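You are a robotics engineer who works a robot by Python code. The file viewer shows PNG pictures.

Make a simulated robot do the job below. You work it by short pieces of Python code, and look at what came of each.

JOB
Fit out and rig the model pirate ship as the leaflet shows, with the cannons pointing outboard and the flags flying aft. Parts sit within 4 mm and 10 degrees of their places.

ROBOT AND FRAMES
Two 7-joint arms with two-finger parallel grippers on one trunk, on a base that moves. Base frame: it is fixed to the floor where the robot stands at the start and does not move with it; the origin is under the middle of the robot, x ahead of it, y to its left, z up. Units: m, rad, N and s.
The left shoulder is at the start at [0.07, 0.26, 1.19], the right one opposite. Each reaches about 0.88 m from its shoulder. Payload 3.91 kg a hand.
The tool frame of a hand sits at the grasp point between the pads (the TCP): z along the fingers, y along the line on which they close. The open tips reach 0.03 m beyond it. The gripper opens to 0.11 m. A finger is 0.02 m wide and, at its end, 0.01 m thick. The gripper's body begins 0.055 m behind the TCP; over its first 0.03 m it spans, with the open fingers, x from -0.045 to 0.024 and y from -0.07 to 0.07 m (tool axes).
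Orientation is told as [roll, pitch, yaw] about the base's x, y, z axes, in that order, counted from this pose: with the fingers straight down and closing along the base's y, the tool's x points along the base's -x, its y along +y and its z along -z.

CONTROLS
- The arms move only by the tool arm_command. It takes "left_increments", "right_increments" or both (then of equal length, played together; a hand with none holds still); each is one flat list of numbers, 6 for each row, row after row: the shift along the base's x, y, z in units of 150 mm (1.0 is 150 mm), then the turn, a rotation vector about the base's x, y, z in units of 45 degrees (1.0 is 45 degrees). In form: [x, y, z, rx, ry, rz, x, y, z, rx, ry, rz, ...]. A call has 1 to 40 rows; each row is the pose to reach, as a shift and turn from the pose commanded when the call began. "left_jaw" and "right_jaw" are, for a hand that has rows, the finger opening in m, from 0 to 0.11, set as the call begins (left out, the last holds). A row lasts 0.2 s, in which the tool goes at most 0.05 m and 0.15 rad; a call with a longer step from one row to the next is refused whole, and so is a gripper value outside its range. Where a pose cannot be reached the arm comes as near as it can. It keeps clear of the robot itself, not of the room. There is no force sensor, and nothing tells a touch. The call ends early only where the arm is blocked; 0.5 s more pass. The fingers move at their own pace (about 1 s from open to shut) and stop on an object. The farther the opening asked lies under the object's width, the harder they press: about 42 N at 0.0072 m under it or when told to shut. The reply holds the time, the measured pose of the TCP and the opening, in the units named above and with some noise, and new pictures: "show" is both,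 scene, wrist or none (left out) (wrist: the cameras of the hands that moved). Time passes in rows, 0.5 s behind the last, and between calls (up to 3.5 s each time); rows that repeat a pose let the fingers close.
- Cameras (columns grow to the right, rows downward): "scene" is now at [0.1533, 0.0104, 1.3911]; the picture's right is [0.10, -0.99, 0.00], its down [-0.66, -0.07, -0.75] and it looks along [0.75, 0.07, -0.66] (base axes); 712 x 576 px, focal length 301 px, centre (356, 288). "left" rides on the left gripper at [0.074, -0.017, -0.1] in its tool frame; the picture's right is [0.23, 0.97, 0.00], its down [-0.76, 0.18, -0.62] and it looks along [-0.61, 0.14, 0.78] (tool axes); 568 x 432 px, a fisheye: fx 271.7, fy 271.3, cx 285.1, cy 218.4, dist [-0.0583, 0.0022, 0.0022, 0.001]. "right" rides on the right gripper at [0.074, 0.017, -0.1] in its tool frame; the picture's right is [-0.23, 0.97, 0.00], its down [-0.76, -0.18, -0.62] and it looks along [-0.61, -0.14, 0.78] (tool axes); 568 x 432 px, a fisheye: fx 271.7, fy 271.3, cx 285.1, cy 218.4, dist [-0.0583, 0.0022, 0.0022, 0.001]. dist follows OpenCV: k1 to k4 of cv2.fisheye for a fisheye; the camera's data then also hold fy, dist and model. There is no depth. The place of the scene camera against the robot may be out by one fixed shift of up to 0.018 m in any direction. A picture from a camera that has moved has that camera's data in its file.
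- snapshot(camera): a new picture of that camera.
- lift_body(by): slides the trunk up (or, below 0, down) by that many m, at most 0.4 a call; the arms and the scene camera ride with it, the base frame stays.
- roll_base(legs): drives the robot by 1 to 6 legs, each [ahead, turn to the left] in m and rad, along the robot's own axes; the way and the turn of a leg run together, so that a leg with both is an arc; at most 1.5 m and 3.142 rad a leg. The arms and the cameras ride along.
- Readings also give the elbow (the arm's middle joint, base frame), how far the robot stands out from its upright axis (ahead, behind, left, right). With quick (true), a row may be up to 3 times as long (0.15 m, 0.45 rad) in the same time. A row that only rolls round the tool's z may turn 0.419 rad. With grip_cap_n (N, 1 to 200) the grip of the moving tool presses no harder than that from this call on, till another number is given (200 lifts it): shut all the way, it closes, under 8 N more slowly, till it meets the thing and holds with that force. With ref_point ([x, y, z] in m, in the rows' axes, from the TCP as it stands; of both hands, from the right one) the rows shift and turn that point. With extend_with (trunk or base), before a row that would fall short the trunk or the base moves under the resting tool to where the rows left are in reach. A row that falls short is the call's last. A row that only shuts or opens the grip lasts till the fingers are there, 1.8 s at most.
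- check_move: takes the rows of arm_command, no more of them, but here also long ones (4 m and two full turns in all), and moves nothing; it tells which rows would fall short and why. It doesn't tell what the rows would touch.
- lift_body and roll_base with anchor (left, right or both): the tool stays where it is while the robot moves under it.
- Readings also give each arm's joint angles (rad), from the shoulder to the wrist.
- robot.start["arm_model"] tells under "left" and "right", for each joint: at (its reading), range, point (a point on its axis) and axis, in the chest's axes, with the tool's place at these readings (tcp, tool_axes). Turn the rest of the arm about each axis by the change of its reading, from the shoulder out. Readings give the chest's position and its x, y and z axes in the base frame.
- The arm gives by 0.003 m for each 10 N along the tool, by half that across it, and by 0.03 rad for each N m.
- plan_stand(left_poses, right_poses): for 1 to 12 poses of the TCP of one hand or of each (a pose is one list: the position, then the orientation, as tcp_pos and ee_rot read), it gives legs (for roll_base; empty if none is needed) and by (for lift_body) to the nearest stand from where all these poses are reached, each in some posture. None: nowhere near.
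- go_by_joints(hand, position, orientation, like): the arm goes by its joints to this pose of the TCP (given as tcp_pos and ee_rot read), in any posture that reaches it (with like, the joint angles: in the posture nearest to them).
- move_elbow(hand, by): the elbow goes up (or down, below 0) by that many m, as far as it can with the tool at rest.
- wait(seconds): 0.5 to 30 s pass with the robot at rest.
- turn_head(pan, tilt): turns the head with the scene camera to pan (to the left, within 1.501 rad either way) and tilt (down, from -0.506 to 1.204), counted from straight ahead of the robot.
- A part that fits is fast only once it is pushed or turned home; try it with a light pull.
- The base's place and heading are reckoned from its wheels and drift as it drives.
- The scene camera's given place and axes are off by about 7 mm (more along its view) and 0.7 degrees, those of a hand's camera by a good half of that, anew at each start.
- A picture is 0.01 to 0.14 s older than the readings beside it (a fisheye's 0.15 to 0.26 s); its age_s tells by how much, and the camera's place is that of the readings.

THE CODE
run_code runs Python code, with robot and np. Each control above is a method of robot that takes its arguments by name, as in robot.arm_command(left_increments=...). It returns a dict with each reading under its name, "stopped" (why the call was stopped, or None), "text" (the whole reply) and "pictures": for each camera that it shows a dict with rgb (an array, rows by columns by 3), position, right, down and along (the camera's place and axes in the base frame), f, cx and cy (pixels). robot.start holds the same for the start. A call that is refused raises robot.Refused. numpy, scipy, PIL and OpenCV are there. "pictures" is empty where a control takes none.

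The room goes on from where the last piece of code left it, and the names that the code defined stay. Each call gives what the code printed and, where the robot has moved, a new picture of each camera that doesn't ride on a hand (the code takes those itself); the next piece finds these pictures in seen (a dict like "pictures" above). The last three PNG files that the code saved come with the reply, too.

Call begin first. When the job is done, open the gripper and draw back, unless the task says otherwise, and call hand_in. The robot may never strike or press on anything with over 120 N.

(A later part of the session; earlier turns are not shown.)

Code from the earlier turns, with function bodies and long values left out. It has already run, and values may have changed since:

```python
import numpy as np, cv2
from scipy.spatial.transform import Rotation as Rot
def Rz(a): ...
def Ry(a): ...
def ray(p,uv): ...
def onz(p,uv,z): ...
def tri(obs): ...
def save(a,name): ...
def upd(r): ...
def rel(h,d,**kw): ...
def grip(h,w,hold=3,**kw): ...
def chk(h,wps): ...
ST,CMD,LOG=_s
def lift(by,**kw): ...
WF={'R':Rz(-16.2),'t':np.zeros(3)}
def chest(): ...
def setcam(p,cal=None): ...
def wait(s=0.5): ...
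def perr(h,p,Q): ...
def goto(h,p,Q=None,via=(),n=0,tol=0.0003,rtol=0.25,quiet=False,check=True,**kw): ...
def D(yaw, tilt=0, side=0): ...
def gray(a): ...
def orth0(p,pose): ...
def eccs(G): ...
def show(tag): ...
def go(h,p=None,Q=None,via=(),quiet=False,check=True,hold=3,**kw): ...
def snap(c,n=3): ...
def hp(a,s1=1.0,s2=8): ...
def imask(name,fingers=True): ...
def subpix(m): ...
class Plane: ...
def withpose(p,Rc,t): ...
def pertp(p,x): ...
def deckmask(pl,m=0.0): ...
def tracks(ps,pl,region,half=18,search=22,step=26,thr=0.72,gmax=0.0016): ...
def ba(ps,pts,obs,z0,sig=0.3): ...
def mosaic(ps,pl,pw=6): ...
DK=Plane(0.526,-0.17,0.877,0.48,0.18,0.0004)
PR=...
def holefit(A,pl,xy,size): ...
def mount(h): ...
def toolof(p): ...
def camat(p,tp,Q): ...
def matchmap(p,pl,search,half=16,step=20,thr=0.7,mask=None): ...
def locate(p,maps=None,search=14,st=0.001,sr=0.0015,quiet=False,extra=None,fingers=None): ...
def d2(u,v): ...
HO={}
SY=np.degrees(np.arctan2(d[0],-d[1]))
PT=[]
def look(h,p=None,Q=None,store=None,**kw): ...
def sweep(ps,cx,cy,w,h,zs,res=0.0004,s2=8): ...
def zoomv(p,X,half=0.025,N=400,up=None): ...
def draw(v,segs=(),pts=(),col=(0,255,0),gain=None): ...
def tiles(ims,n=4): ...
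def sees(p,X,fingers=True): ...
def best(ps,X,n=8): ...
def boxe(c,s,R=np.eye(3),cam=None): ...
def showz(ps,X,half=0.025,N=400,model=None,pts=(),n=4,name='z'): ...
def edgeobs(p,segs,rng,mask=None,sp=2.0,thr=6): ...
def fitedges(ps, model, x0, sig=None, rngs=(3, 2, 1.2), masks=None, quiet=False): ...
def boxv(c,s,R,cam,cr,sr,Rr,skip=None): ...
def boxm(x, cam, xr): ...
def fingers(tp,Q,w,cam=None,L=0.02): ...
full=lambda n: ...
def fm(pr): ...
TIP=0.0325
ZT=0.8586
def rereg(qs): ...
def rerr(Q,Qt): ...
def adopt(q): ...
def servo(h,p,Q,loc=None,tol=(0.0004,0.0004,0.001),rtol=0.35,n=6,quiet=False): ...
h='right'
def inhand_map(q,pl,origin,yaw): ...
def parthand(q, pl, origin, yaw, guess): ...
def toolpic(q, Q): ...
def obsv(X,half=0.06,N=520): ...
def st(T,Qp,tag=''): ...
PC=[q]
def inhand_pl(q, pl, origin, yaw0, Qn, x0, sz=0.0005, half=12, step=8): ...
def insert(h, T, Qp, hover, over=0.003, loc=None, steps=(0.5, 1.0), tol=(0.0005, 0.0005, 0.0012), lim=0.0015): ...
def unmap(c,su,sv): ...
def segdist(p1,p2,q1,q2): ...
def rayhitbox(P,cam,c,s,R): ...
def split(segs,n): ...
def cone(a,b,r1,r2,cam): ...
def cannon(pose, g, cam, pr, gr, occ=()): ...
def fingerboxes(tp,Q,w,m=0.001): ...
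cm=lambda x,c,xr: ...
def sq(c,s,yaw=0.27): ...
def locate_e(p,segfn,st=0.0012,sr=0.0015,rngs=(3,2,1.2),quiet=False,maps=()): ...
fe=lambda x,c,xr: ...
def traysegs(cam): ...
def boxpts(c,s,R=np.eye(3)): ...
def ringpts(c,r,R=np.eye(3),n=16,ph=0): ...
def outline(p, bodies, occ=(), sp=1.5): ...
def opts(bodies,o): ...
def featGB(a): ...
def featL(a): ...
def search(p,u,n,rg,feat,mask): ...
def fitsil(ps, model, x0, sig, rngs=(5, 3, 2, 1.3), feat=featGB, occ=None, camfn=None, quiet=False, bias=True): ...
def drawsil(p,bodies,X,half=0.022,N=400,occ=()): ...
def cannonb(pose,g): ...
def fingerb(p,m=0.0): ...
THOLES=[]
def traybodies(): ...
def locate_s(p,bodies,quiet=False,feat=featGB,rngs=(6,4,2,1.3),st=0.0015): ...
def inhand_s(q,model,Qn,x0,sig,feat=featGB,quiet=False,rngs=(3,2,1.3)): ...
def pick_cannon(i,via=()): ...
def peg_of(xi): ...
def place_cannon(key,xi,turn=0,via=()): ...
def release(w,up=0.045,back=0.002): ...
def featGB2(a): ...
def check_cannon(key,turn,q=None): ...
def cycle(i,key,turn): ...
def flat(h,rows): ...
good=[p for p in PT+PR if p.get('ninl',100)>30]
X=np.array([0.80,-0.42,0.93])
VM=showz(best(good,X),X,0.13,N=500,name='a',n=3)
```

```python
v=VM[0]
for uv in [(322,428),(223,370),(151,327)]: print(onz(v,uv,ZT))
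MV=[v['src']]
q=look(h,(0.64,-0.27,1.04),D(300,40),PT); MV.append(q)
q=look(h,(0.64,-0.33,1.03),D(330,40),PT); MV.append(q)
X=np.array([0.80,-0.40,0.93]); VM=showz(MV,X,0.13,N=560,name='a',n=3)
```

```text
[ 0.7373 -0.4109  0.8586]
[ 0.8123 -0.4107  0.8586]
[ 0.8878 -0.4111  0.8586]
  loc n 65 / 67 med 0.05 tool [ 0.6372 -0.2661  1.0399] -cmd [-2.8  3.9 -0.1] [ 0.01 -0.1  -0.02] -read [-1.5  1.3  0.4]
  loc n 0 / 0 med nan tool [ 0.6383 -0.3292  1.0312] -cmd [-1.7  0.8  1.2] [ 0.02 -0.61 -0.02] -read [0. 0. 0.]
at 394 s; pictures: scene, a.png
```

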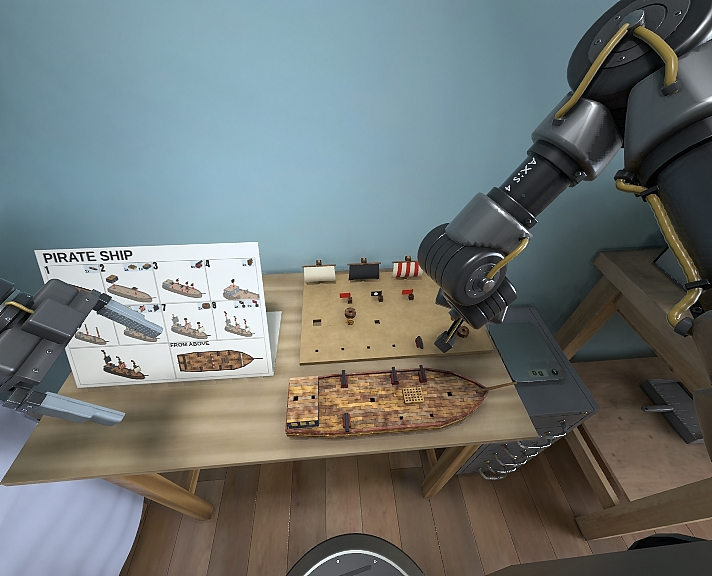

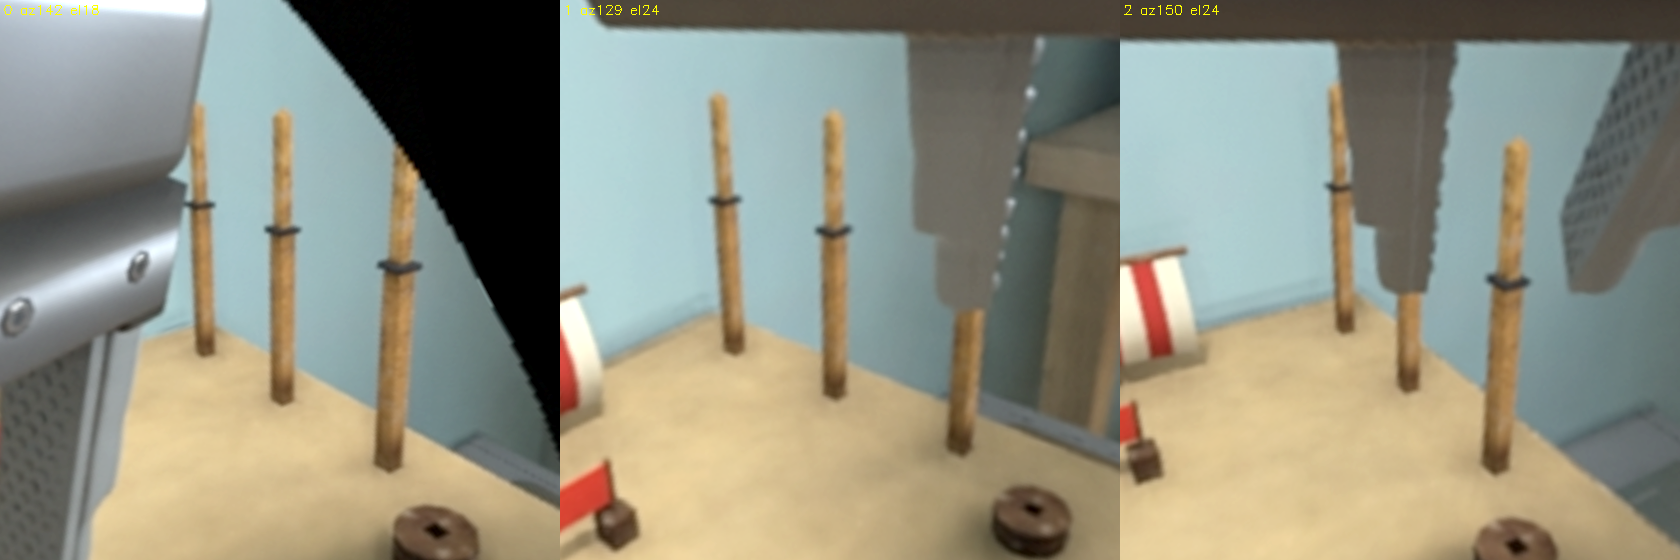

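```python
def rayh(v,uv,xy):
    d=ray(v,uv); o=v['position']; t=((np.array(xy)-o[:2])@d[:2])/(d[:2]@d[:2]); return o+t*d
for v,uv,xy in [(VM[0],(283,110),(0.8123,-0.4107)),(VM[0],(283,230),(0.8123,-0.4107)),(VM[1],(834-560,110),(0.8123,-0.4107)),(VM[1],(718-560,93),(0.8878,-0.411)),(VM[2],(1518-1120,137),(0.7373,-0.411))]: print(rayh(v,uv,xy))
go(h,(0.60,-0.25,1.0),D(260),via=[((0.61,-0.28,1.04),D(300,20))],quiet=True)
ok,xi,T,Qp=cycle(4,'s2',0)
```

```text
[ 0.812  -0.4111  1.0056]
[ 0.812  -0.4111  0.9498]
[ 0.8122 -0.4108  1.0053]
[ 0.888  -0.4108  1.0043]
[ 0.7369 -0.4115  1.0075]
  off [-1.  -0.6 -0.5]
  servo 0 n 320 [-0.92  1.85  4.59] [ 0.03 -0.34 -0.37]
  servo 1 n 313 [-0.35 -0.24  0.23] [0.03 0.25 0.16]
  w 0.0133 at grasp [  0.01  -0.3  -34.02   0.  ]
  inhand n 34 rms 0.48 [  0.4   -0.41 -34.02] [-0.37] sd [0.2  0.25 0.01]
  inhand n 32 rms 0.55 [  0.64  -0.42 -34.02] [-0.26] sd [0.1  0.15 0.01]
right -> [ 0.4803 -0.1857  0.9348] err [ 1.6  2.3 -0.1] [-0.06  0.29  0.02] w 0.0133 q [ 1.61  0.39 -2.06  2.3  -1.18 -0.28  0.44]
  servo 0 n 273 [0.04 0.06 0.66] [-0.08  0.24  0.09]
  down cmd 4.6 n 269 true [-1.29 -0.66  5.89] [-0.07  0.23  0.07]
  down cmd 0.0 n 267 true [-0.66 -0.29  1.65] [ 0.04 -0.39  0.01]
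  down cmd -2.0 n 263 true [-0.49 -0.37 -0.26] [ 0.11 -0.17  0.  ]
seated True
at 421 s; pictures: scene, c_s2.png
```

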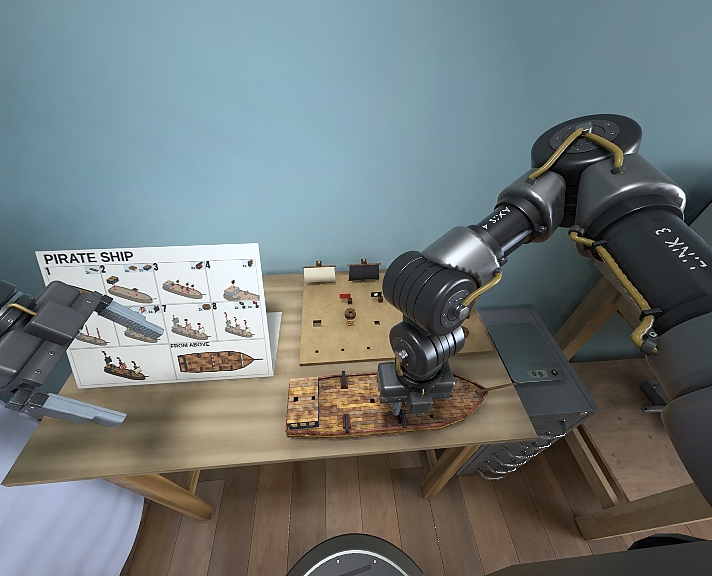

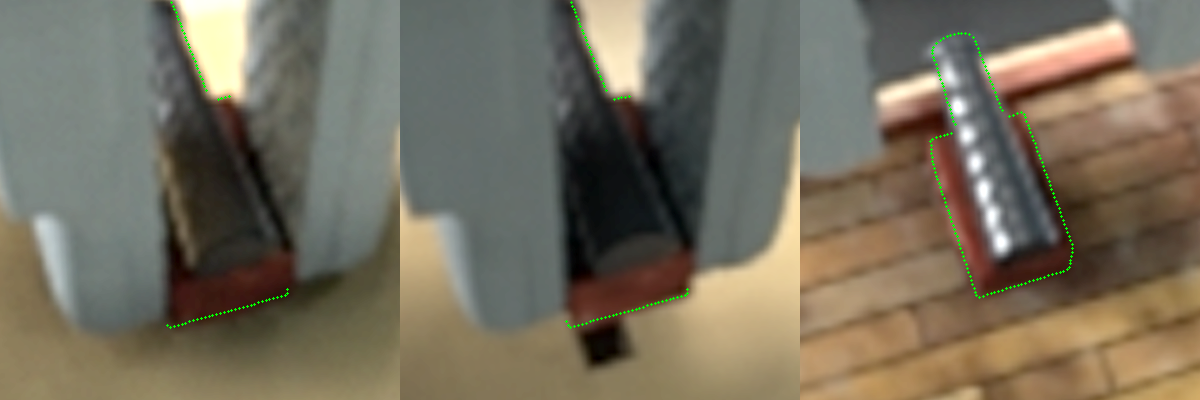

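```python
r=chk(h,[(HO['s3']+[0,0,0.085],D(180.3)),(HO['s3']+[0,0,0.03],D(180.3))])
if 'every row' in r['text']: ok,xi,T,Qp=cycle(5,'s3',0)
```

```text
every row is in reach
  off [-4.5  2.4 -0.2]
  servo 0 n 192 [ 0.72 -1.64  4.49] [-0.08  0.06 -0.01]
  servo 1 n 191 [ 0.05 -0.65  0.  ] [-0.11 -0.07  0.01]
  servo 2 n 186 [0.34 1.41 0.03] [-0.1   0.01 -0.03]
  servo 3 n 184 [0.55 0.24 0.04] [ 0.32 -0.01  0.08]
  w 0.0132 at grasp [ -1.17  -0.   -33.97   0.  ]
  inhand n 32 rms 0.52 [ -1.3   -0.27 -33.97] [-0.39] sd [0.24 0.25 0.01]
  inhand n 29 rms 0.58 [ -0.99  -0.42 -33.97] [-0.18] sd [0.11 0.15 0.01]
right -> [ 0.4822 -0.2456  0.9347] err [ 3.2 -2.5  0.2] [-0.23  0.46 -0.15] w 0.0132 q [ 1.6   0.59 -2.1   2.36 -1.18 -0.32  0.29]
  servo 0 n 271 [-0.06  0.54  0.68] [ 0.22 -0.21 -0.02]
  servo 1 n 269 [-1.06  0.54  0.11] [-0.27 -0.17 -0.03]
  servo 2 n 272 [-1.59 -0.03 -0.  ] [ 0.27  0.28 -0.02]
  servo 3 n 269 [-0.82 -0.03  0.52] [-0.27 -0.15 -0.05]
  servo 4 n 271 [-0.8  -0.24  0.69] [-0.27 -0.16 -0.03]
  servo 5 n 271 [ 0.95  0.4  -0.65] [ 0.24  0.29 -0.04]
  servo 6 n 271 [-0.03  0.6   0.34] [ 0.26  0.32 -0.02]
  servo 7 n 268 [-0.24 -0.28  0.17] [ 0.22 -0.18 -0.02]
  down cmd 4.3 n 267 true [-0.04 -0.19  3.9 ] [ 0.2  -0.21 -0.02]
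  down cmd 0.0 n 257 true [-0.51  0.22 -0.29] [ 0.22 -0.2  -0.02]
  down cmd -2.0 n 257 true [-0.4   0.28 -0.44] [ 0.19 -0.18 -0.02]
seated True
at 452 s; pictures: scene, c_s3.png
```

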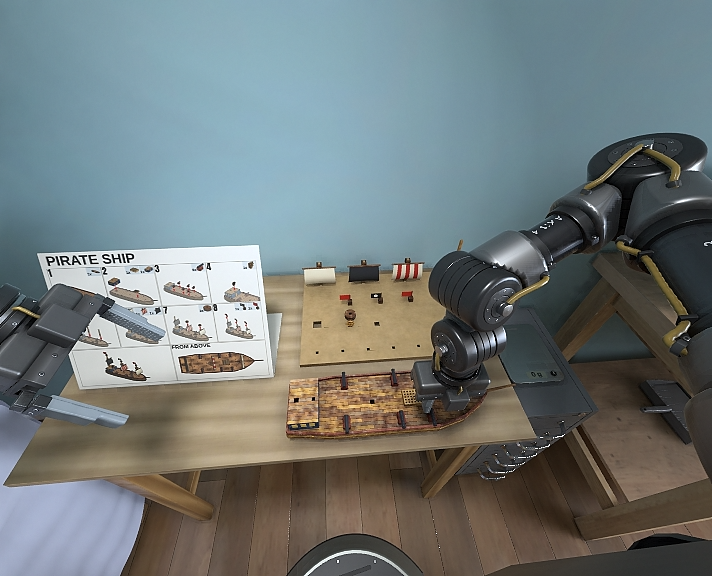

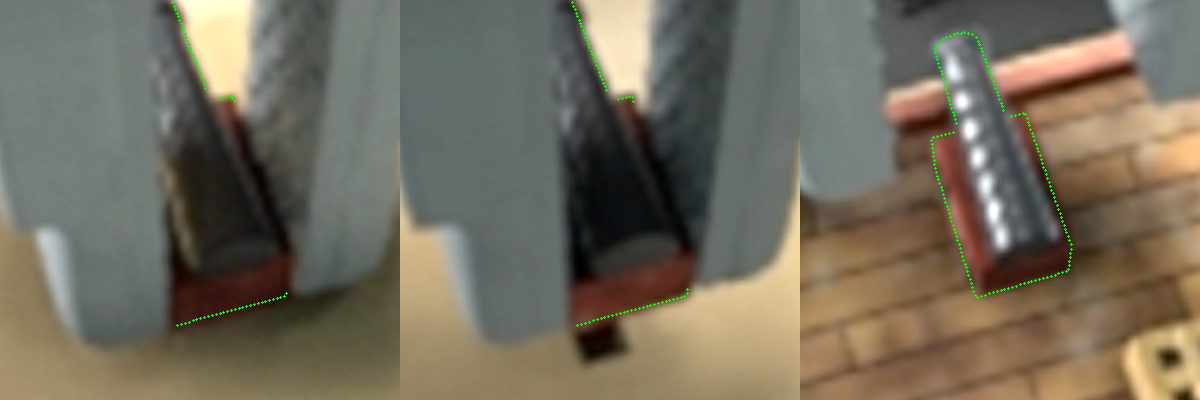

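```python
PK=[]
go(h,(0.55,-0.12,1.1),D(180),jaw=0.11,quiet=True); go('left',(0.48,0.2,1.24),D(-90,35),quiet=True); lift(-0.1)
for p,Q in [((0.53,-0.03,0.99),D(90)),((0.50,-0.02,0.99),D(180)),((0.53,-0.07,0.99),D(270))]:
    look(h,p,Q,PK)
PW=[]
def loc_tray(p,quiet=False):
    q=locate(p,quiet=True)
    if q['ninl']<25: q=locate_s(p,traybodies(),quiet=quiet)
    elif not quiet: print('  deck n',q['ninl'],q['true'][0])
    return q
for p,Q in [((0.69,-0.10,0.935),D(270)),((0.72,-0.11,0.93),D(215)),((0.72,-0.09,0.93),D(150)),((0.71,-0.10,0.925),D(90,15)),((0.70,-0.115,0.915),D(85,40)),((0.69,-0.10,0.92),D(40,30))]:
    try: go(h,p,Q,quiet=True); PW.append(loc_tray(snap(h,4)))
    except RuntimeError as e: print(e)
X=np.array([0.742,-0.102,0.868]); VW=showz(PW+[PT[12],PT[14]],X,0.03,name='a',pts=[X])
```

```text
lift None [0.1163, -0.0417, 1.1987] [0.4037, 0.3241, 1.1445] [0.5619, 0.0386, 1.0014]
  loc n 107 / 109 med 0.07 tool [ 0.5274 -0.0301  0.9872] -cmd [-2.6 -0.1 -2.8] [-0.04 -0.07 -0.37] -read [-1.5  0.4 -0.1]
  loc n 217 / 230 med 0.08 tool [ 0.4969 -0.0219  0.9878] -cmd [-3.1 -1.9 -2.2] [ 0.11 -0.06 -0.34] -read [-0.8 -2.3 -1. ]
  loc n 166 / 171 med 0.10 tool [ 0.5282 -0.0704  0.9883] -cmd [-1.8 -0.4 -1.7] [-0.04  0.04 -0.34] -read [-1.7 -0.5 -0.6]
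  deck n 82 [ 0.6869 -0.1002  0.933 ]
  locs n 150 rms 0.41 tool [ 0.7174 -0.1094  0.9288] -cmd [-2.6  0.6 -1.2] -read [-1.   0.8 -0.6] [ 0.03 -0.04  0.07] sd [0.19 0.24 0.14]
  locs n 147 rms 0.46 tool [ 0.7181 -0.0896  0.9285] -cmd [-1.9  0.4 -1.5] -read [-0.9  0.5 -0.6] [ 0.06 -0.02  0.14] sd [0.19 0.19 0.13]
  deck n 57 [ 0.708  -0.1     0.9233]
  locs n 167 rms 0.51 tool [ 0.6985 -0.1151  0.9126] -cmd [-1.5 -0.1 -2.4] -read [-0.2 -1.  -0.4] [0.01 0.03 0.07] sd [0.14 0.09 0.12]
  locs n 190 rms 0.59 tool [ 0.6871 -0.1004  0.919 ] -cmd [-2.9 -0.4 -1. ] -read [-1.6  0.1 -0.3] [0.16 0.08 0.03] sd [0.11 0.14 0.13]
at 481 s; pictures: scene, a.png
```

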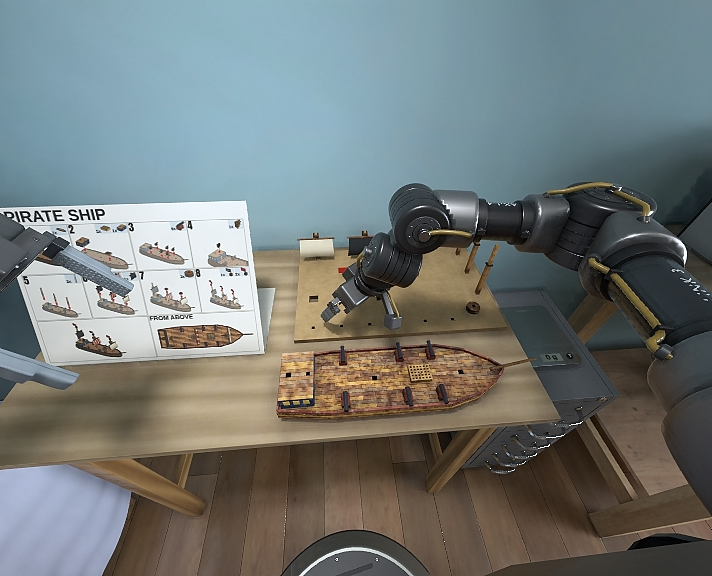

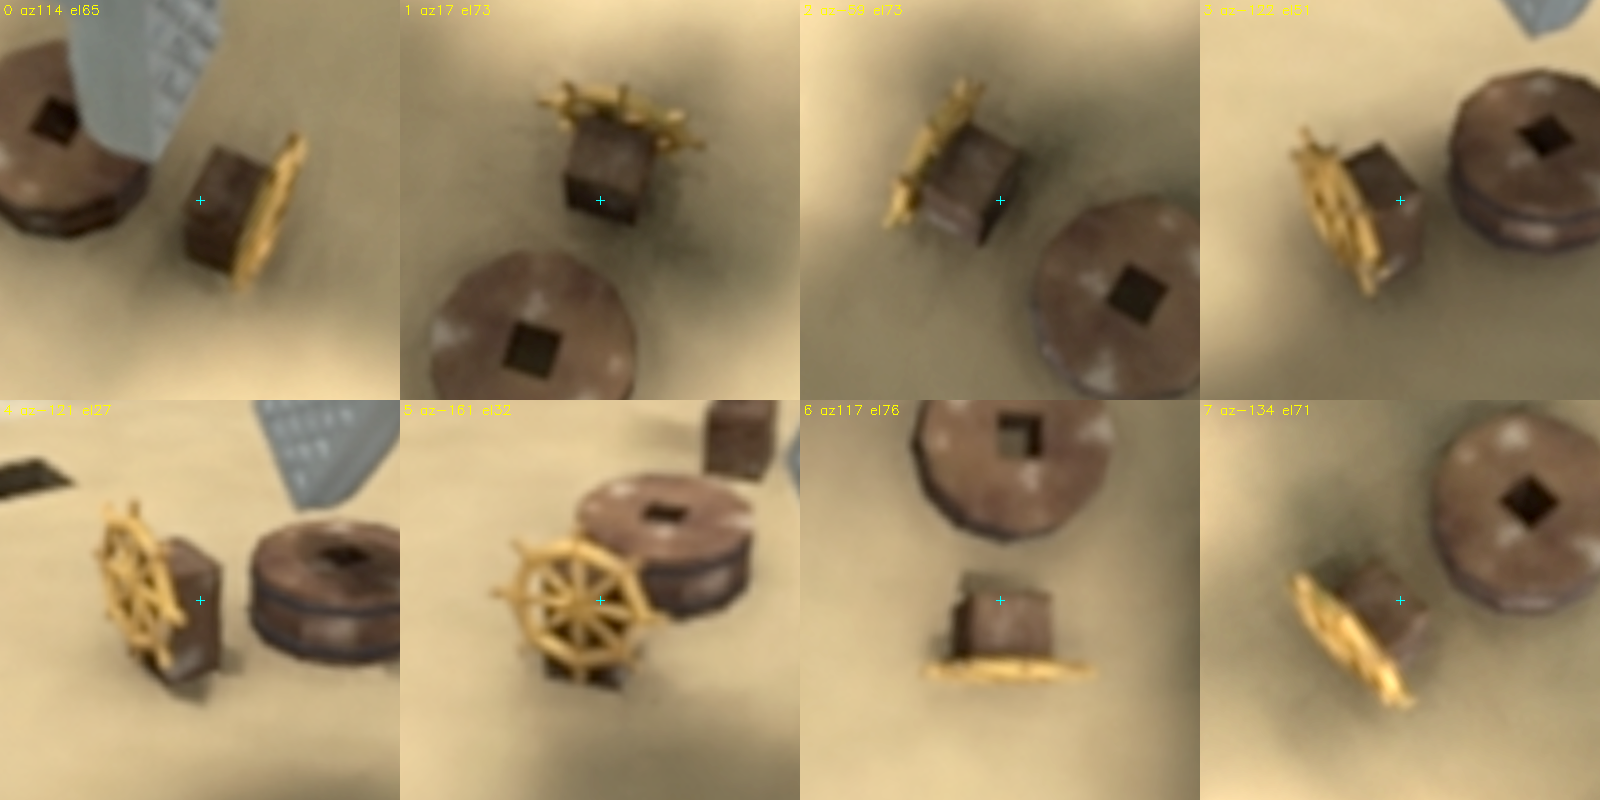

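```python
go(h,(0.68,-0.10,0.96),D(90),quiet=True)
ps=PW+[PT[12],PT[14]]
def nestb(x): return [np.vstack([ringpts((x[0],x[1],z),x[4],n=24) for z in (x[2],x[3])])]
def postb(x): return [boxpts((x[0],x[1],(x[2]+x[3])/2),(x[4],x[5],x[3]-x[2]),Rz(0.27))]
def discb(c=(0.7308,-0.1022,0.8735),r=0.0125,t=0.0015): return [np.vstack([ringpts(np.array(c)+[s*t,0,0],r,Ry(90)) for s in(-1,1)])]
def tri_t(VW,obs): return tri([(VW[i],(u-400*(i%4),v-400*(i//4))) for i,u,v in obs])
print('hub',tri_t(VW,[(4,130,575),(5,579,608),(3,1335,213)]))
print('top handle',tri_t(VW,[(4,134,502),(5,580,527),(1,625,85)]))
print('handle -v',tri_t(VW,[(5,668,620),(6,1094,673),(2,887,225),(3,1371,292)]))
xn=fitsil([ps[i] for i in (1,2,3,4,6,7)],nestb,[0.766,-0.102,ZT,0.871,0.015],[.003,.003,.0002,.003,.002],rngs=(5,3,2,1.3))
xw=fitsil(ps,postb,[0.7375,-0.1022,ZT,0.876,0.0095,0.012],[.002,.002,.0002,.003,.002,.002],rngs=(3,2,1.3),occ=lambda c:discb()+nestb(xn)+fingerb(c),bias=False)
save(tiles([drawsil(p,postb(xw)+nestb(xn)+discb(),(0.745,-0.102,0.868),0.03) for p in ps]),'a')
zs=sweep(PK+PC[1:3],0.52,0.002,0.04,0.06,np.arange(0.909,0.917,0.0002),res=0.0003); print(zs[0])
RF=Plane(0.5202,0.002,zs[0][0],0.08,0.11,0.0003); RF.img=mosaic(PK,RF); RF.G=hp(RF.img); RF.mask=np.zeros((RF.ny,RF.nx),np.uint8); a=np.round(RF.px(np.array([[0.563,0.029,0],[0.4775,-0.025,0]]))).astype(int); RF.mask[a[0,1]:a[1,1],a[0,0]:a[1,0]]=255
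HO['mizzen'],s1=holefit(RF.img,RF,(0.5202,0.016),0.0088); HO['wheel'],s2=holefit(RF.img,RF,(0.5202,-0.017),0.006); print(HO['mizzen'],s1,HO['wheel'],s2)
B=cv2.resize(RF.img,None,fx=2,fy=2,interpolation=cv2.INTER_CUBIC)
for k,s in [('mizzen',s1),('wheel',s2)]:
    a=(RF.px(np.array([HO[k]+[s[0]/2,s[1]/2,0],HO[k]-[s[0]/2,s[1]/2,0]]))*2+0.5).round().astype(int); cv2.rectangle(B,tuple(int(x) for x in a[0]),tuple(int(x) for x in a[1]),(0,255,0),1)
save(B,'b')
```

```text
hub (array([ 0.7299, -0.1032,  0.8748]), [array([0.7, 5.3]), array([ 1.4, -4.2]), array([-3.2, -2. ])])
top handle (array([ 0.7309, -0.1025,  0.8864]), [array([-1.8, -0.6]), array([-3.1,  0.1]), array([-4.4,  1.4])])
handle -v (array([ 0.7303, -0.1155,  0.8728]), [array([-2.6,  9.5]), array([2.3, 4.2]), array([-4.5,  1.2]), array([  8.8, -13.8])])
  sil n 468 rms 0.48 [ 0.7669 -0.1045  0.859   0.8699  0.0148  0.1185] sd [  0.05   0.05   0.1    0.12   0.16 237.17]
  sil n 181 rms 0.32 [ 0.7373 -0.1021  0.8586  0.8761  0.0097  0.0115  0.    ] sd [0.12 0.07 0.13 0.11 0.23 0.14 0.1 ]
[0.9144 0.917  4.    ]
[0.5205 0.0154 0.9144] [0.0089 0.0087] [ 0.5207 -0.0174  0.9144] [0.007 0.006]
at 484 s; pictures: scene, a.png, b.png
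```

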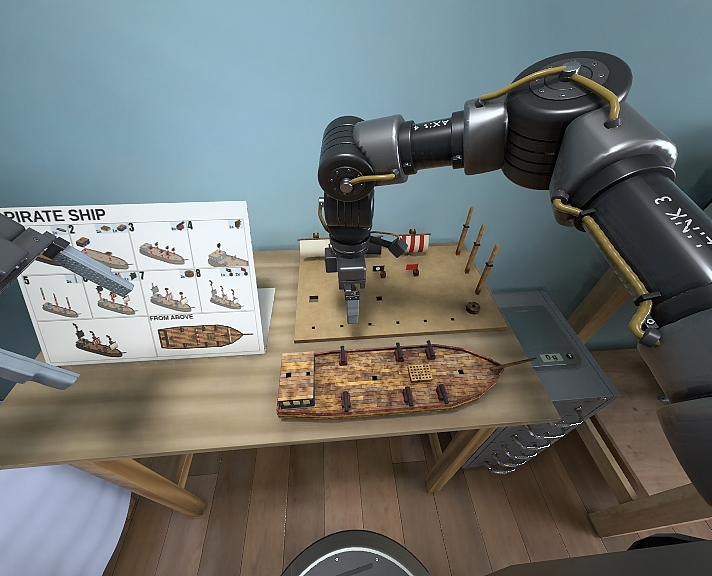

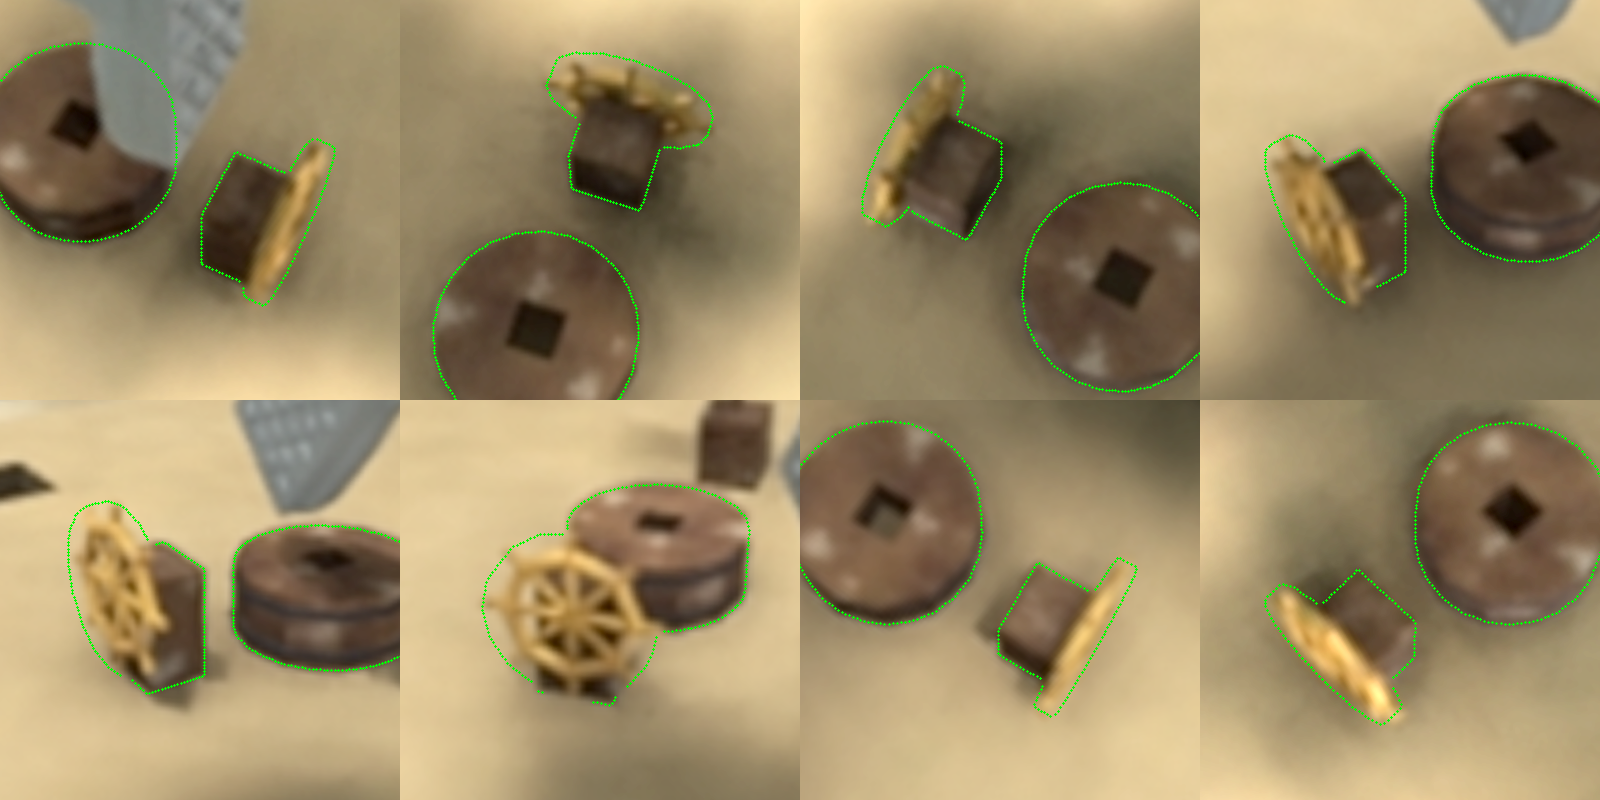

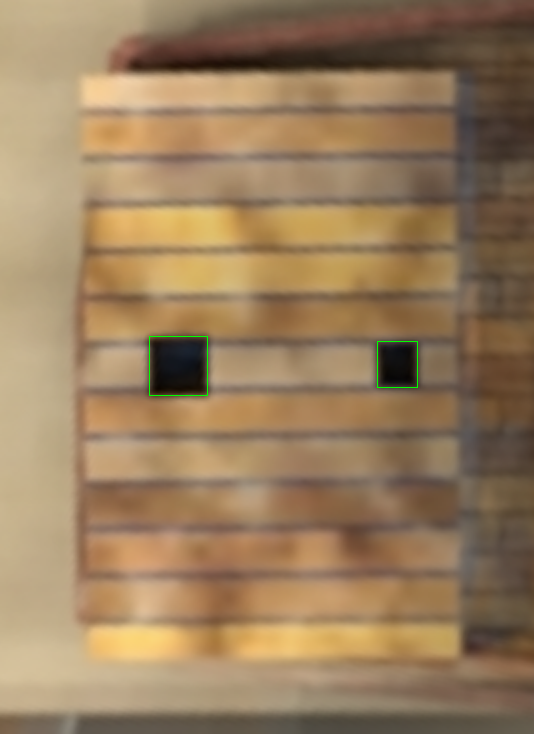

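```python
MAPS=[DK,RF]
NEST1=xn.copy(); WP=xw.copy()
EXTRA=[nestb(NEST1)[0]]
def loc_w():
    p=snap(h,3); q=locate_s(p,traybodies()+EXTRA,quiet=True); return q
Qg=D(90.3); G=np.array([0.7365,-0.1021,0.8713+TIP])
go(h,G+[0,0,0.03],Qg,jaw=0.026,quiet=True)
p=snap(h,3); q=locate(p); q2=locate_s(p,traybodies()+EXTRA)
e=q['true'][0]-CMD[h][0]
go(h,G+[0,0,0.004]-e,Rot.from_rotvec(-np.radians(rerr(q['true'][1],Qg))).as_matrix()@Qg,step=0.008,quiet=True)
p=snap(h,3); q=locate(p); q2=locate_s(p,traybodies()+EXTRA)
save(q,'right'); save(drawsil(q2,postb(xw)+nestb(xn)+discb(),(0.745,-0.102,0.872),0.035,600),'a')
```

```text
loc n 69 / 72 med 0.12 tool [ 0.7328 -0.1003  0.93  ] -cmd [-3.7  1.8 -3.8] [ 0.08 -0.14 -0.42] -read [-0.6  0.7 -0.6]
  locs n 189 rms 0.30 tool [ 0.7333 -0.1     0.9302] -cmd [-3.2  2.1 -3.6] -read [ 0.2  0.8 -0.5] [-0.03  0.01  0.06] sd [0.21 0.18 0.15]
  loc n 22 / 23 med 0.11 tool [ 0.7385 -0.1029  0.9086] -cmd [-1.6  1.  -3. ] [-0.04 -0.06 -0.43] -read [0.4 1.2 0.7]
  locs n 182 rms 0.38 tool [ 0.7388 -0.1028  0.9089] -cmd [-1.3  1.1 -2.7] -read [0.6 1.2 1. ] [ 0.03 -0.01 -0.02] sd [0.18 0.18 0.13]
at 489 s; pictures: scene, right.png, a.png
```

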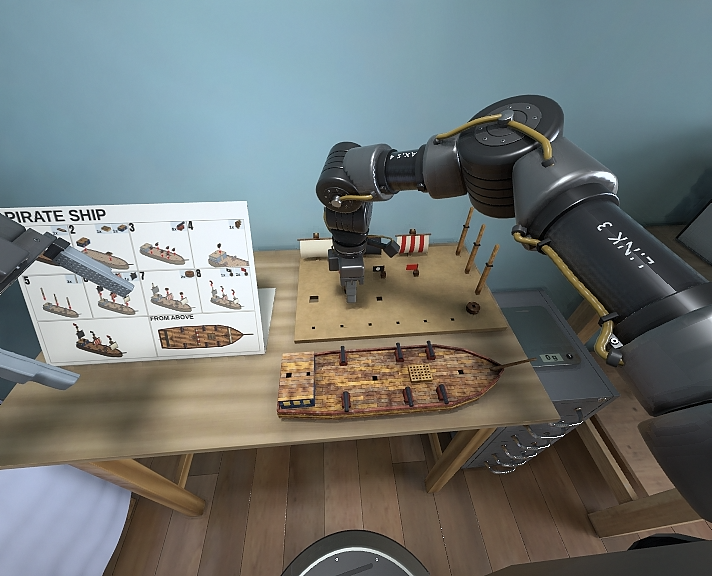

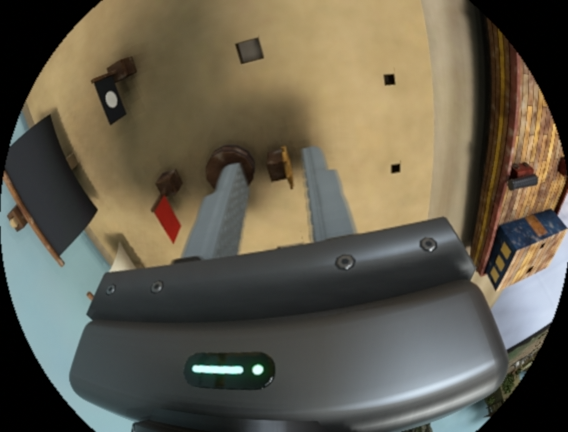

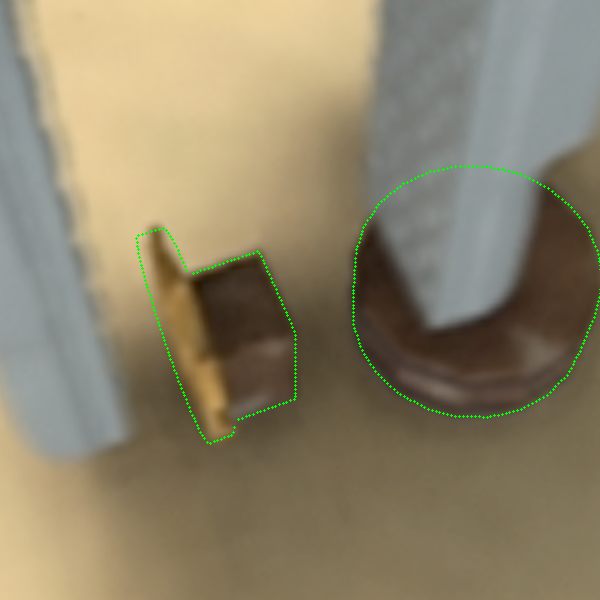

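```python
q=servo(h,G+[0,0,0.0015],Qg,loc=loc_w,tol=(0.0007,0.001,0.001),rtol=0.5)
q=servo(h,G,Qg,loc=loc_w,tol=(0.0005,0.001,0.0005),rtol=0.5)
grip(h,0.0,hold=8,grip_cap_n=12)
qg=loc_w(); print(qg['true'][0])
save(np.hstack([drawsil(p,postb(xw)+nestb(xn)+discb(),(0.742,-0.102,0.872),0.03,600) for p in (q,qg)]),'a')
```

```text
servo 0 n 182 [ 2.25 -0.7   3.63] [-0.1   0.07 -0.  ]
  servo 1 n 167 [-0.96  0.18  0.05] [-0.17  0.08  0.06]
  servo 2 n 174 [0.44 0.05 0.9 ] [-0.06  0.12  0.02]
  servo 0 n 174 [0.43 0.06 2.43] [-0.06  0.12  0.01]
  servo 1 n 166 [-0.35  0.12 -0.03] [ 0.4  -0.34  0.07]
right at [ 0.7382 -0.1029  0.9052] err mm [ 0.1  0.6 -0.3] rot deg [ 0.03 -0.35 -0.4 ] w 0.0114 t 495.3
[ 0.7363 -0.1022  0.9042]
at 495 s; pictures: scene, a.png
```

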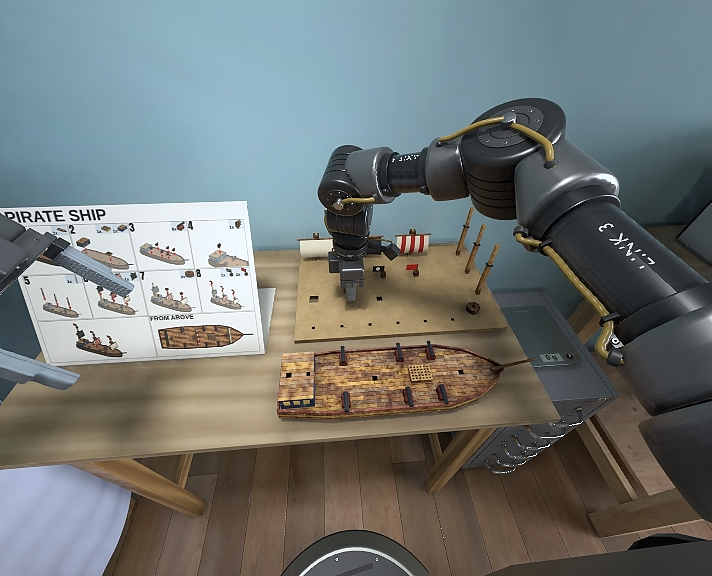

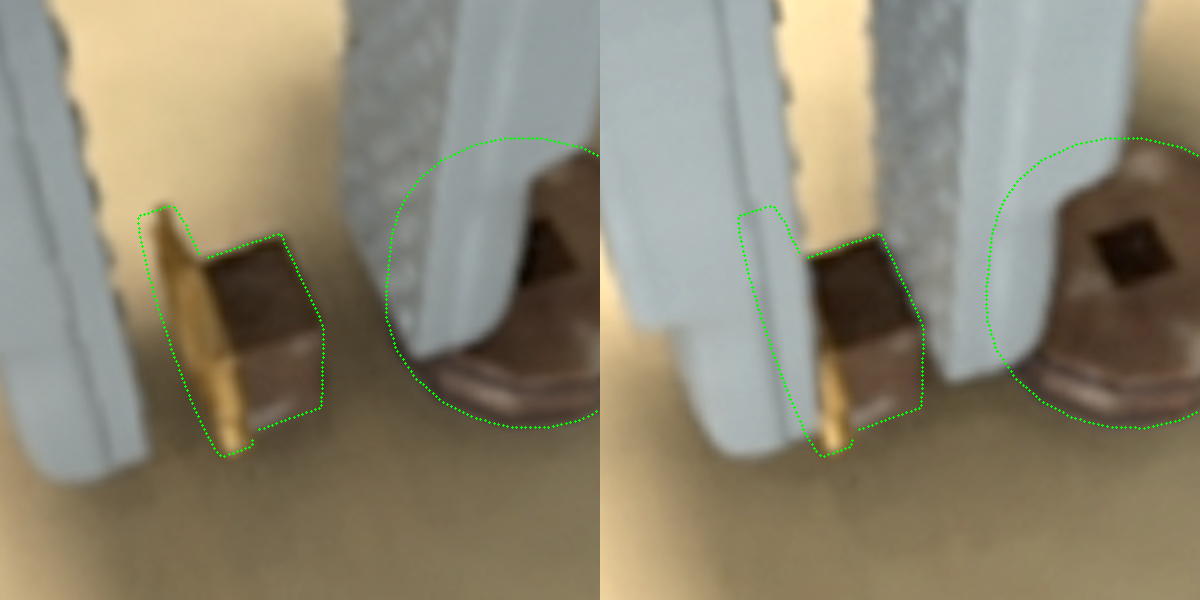

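```python
x0=np.r_[np.array([WP[0],WP[1],ZT])-qg['true'][0],0]; print(x0*1e3)
rel(h,(0,0,0.009),step=0.002,hold=0,quiet=True); rel(h,(0,0,0.03),step=0.01,hold=3)
rel(h,(-0.0,0.015,0.0),step=0.01,hold=3,quiet=True)
q=loc_w()
def postm(x): return [boxpts(np.array(x[:3])+[0,0,0.00875],(WP[4],WP[5],0.0175),Rz(x[3]))]
tq=camat(q,np.zeros(3),D(90)); occ=lambda c:fingerb(c)+discb(x0[:3]+[-0.0065,0,0.015])
xi=fitsil([tq],postm,x0,[.001,.001,1e-5,0.5],rngs=(2,1.3),occ=occ,bias=False)
xh_=fitsil([q],lambda x:[boxpts((x[0],x[1],ZT),(x[2],x[2],1e-5),Rz(0.27))],[WP[0],WP[1],0.006],[.002,.002,.001],rngs=(3,2,1.3),bias=False,occ=fingerb); print(xh_[:2]-WP[:2])
save(np.hstack([drawsil(tq,postm(xi),xi[:3]+[0,0,0.01],0.03,600),drawsil(q,[boxpts((xh_[0],xh_[1],ZT),(xh_[2],xh_[2],1e-5))]+EXTRA,(0.742,-0.102,0.86),0.03,600)]),'a')
```

```text
[  0.989    0.1293 -45.5562   0.    ]
right at [ 0.7389 -0.1028  0.9439] err mm [ 0.7  0.6 -0.6] rot deg [ 0.03 -0.35 -0.4 ] w 0.0114 t 497.9
  sil n 21 rms 0.31 [ 0.0009 -0.0001 -0.0456  0.0734  0.    ] sd [  0.14   0.08   0.01 490.55   0.1 ]
  sil n 24 rms 0.26 [ 0.7363 -0.1023  0.0067  0.    ] sd [0.13 0.13 0.18 0.1 ]
[-0.0009 -0.0002]
at 499 s; pictures: scene, a.png
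```

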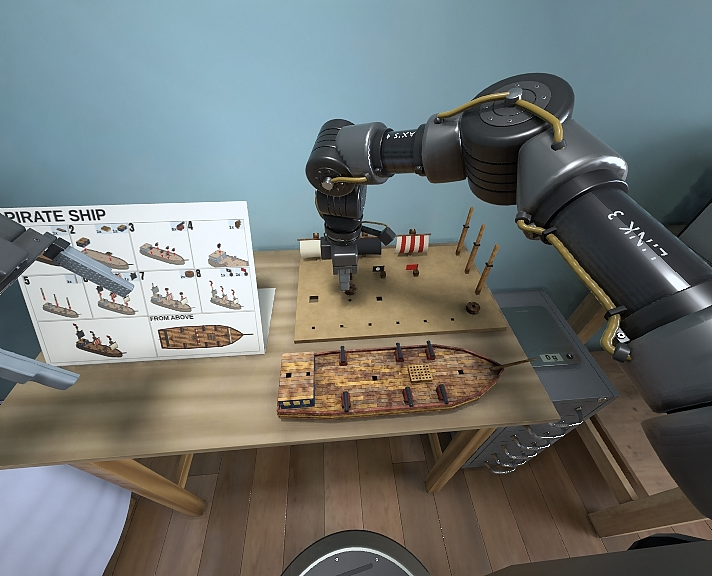

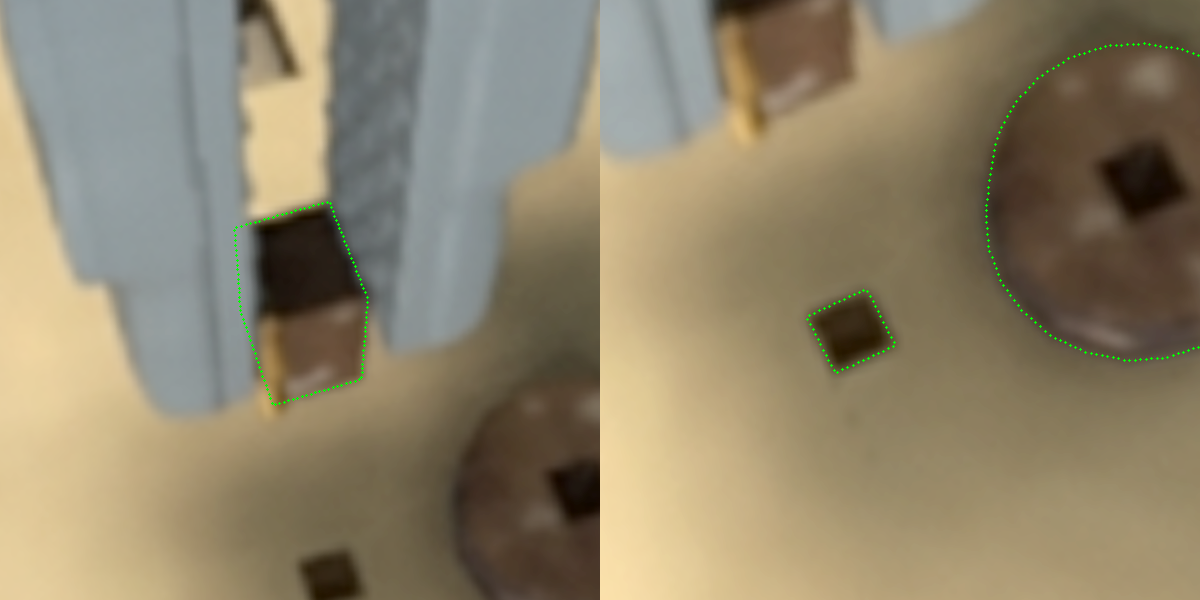

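```python
THOLES.append(((xh_[0],xh_[1],ZT),0.0064))
peg=np.array([0.0,-0.0002,-0.0456]); Rr=Rz(90+SY); Qp=Rr@D(90); T=HO['wheel']-Rr@peg
go(h,T+[0,0,0.02],Qp,via=[((0.68,-0.07,1.0),D(120)),(T+[0,0,0.045],Qp)])
q=locate(snap(h,3),st=0.002); e=q['true'][0]-CMD[h][0]
go(h,T+[0,0,0.0095]-e,Rot.from_rotvec(-np.radians(rerr(q['true'][1],Qp))).as_matrix()@Qp,step=0.01,quiet=True)
q,ok=insert(h,T,Qp,0.0085,over=0.002); print(ok)
tq=camat(q,np.zeros(3),D(90))
save(drawsil(tq,postm(xi),xi[:3]+[0,0,0.01],0.03,600),'a'); save(q,'right')
```

```text
right -> [ 0.5205 -0.0174  0.98  ] err [-0.1 -1.2  0.5] [ 0.17  0.12 -0.21] w 0.0114 q [ 2.    0.02 -1.95  1.96 -1.07  0.26  0.52]
  loc n 273 / 297 med 0.10 tool [ 0.5183 -0.0202  0.9779] -cmd [-2.3 -2.8 -2.1] [ 0.19  0.29 -0.23] -read [-0.  -1.5 -1.6]
  servo 0 n 259 [-0.77  1.45  1.83] [ 0.11 -0.22 -0.25]
  servo 1 n 264 [-0.98 -0.43 -0.31] [ 0.14 -0.2   0.24]
  servo 2 n 258 [ 0.59  0.97 -0.43] [-0.34  0.34  0.25]
  servo 3 n 260 [-0.76  0.01 -0.5 ] [ 0.16 -0.18 -0.25]
  servo 4 n 258 [-0.64 -0.77  0.31] [ 0.13 -0.19 -0.26]
  servo 5 n 265 [ 0.72 -0.69  0.2 ] [0.17 0.32 0.24]
  servo 6 n 264 [-0.22 -0.26 -0.02] [-0.37 -0.15  0.23]
  servo 7 n 260 [-0.04  0.73  0.92] [ 0.1  -0.17 -0.24]
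  down cmd 4.7 n 226 true [0.08 0.8  2.94] [-0.03 -0.1  -0.23]
  down cmd 0.0 n 206 true [ 0.29  0.86 -0.7 ] [-0.04  0.11 -0.2 ]
  down cmd -2.0 n 204 true [ 0.16  0.83 -0.93] [ 0.03 -0.11 -0.26]
True
at 514 s; pictures: scene, a.png, right.png
```

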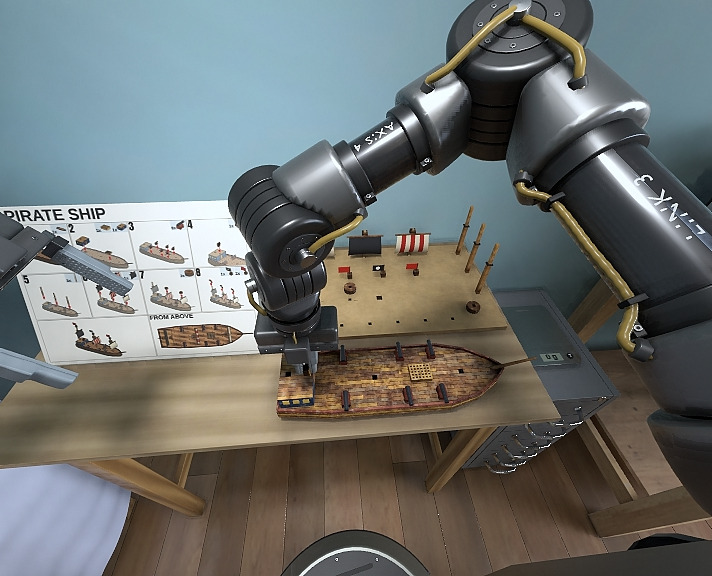

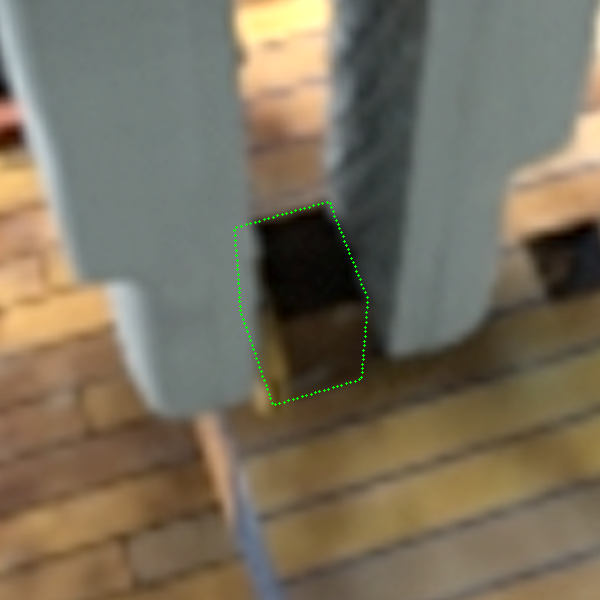

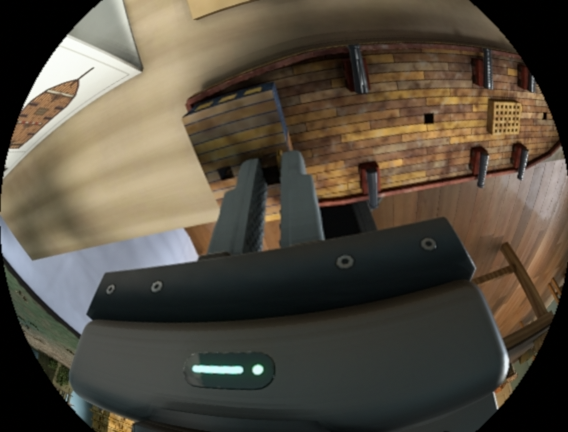

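```python
release(0.026,up=0.05)
a=np.round(RF.px(np.array([[0.535,-0.008,0],[0.506,-0.03,0]]))).astype(int); RF.mask[a[0,1]:a[1,1],a[0,0]:a[1,0]]=0
q=look(h,(0.54,-0.05,1.0),D(110),PC,jaw=0.11)
wb=postm([*(HO['wheel']+[0,0.0009,-0.0005]),90])
save(drawsil(q,wb,HO['wheel']+[0,0,0.01],0.035,600),'a')
go(h,(0.55,-0.1,1.12),D(90),quiet=True)
upd(robot.turn_head(pan=-0.95,tilt=0.75)); s1=snap('scene'); save(s1,'s1')
upd(robot.turn_head(pan=0.5,tilt=0.75)); s2=snap('scene'); save(s2,'s2')
upd(robot.turn_head(pan=-0.25,tilt=0.7))
```

```text
loc n 180 / 214 med 0.17 tool [ 0.538  -0.049   0.9976] -cmd [-2.   1.  -2.4] [-0.23 -0.08 -0.35] -read [-0.  -0.1 -0.3]
at 528 s; pictures: scene, a.png, s1.png, s2.png
```

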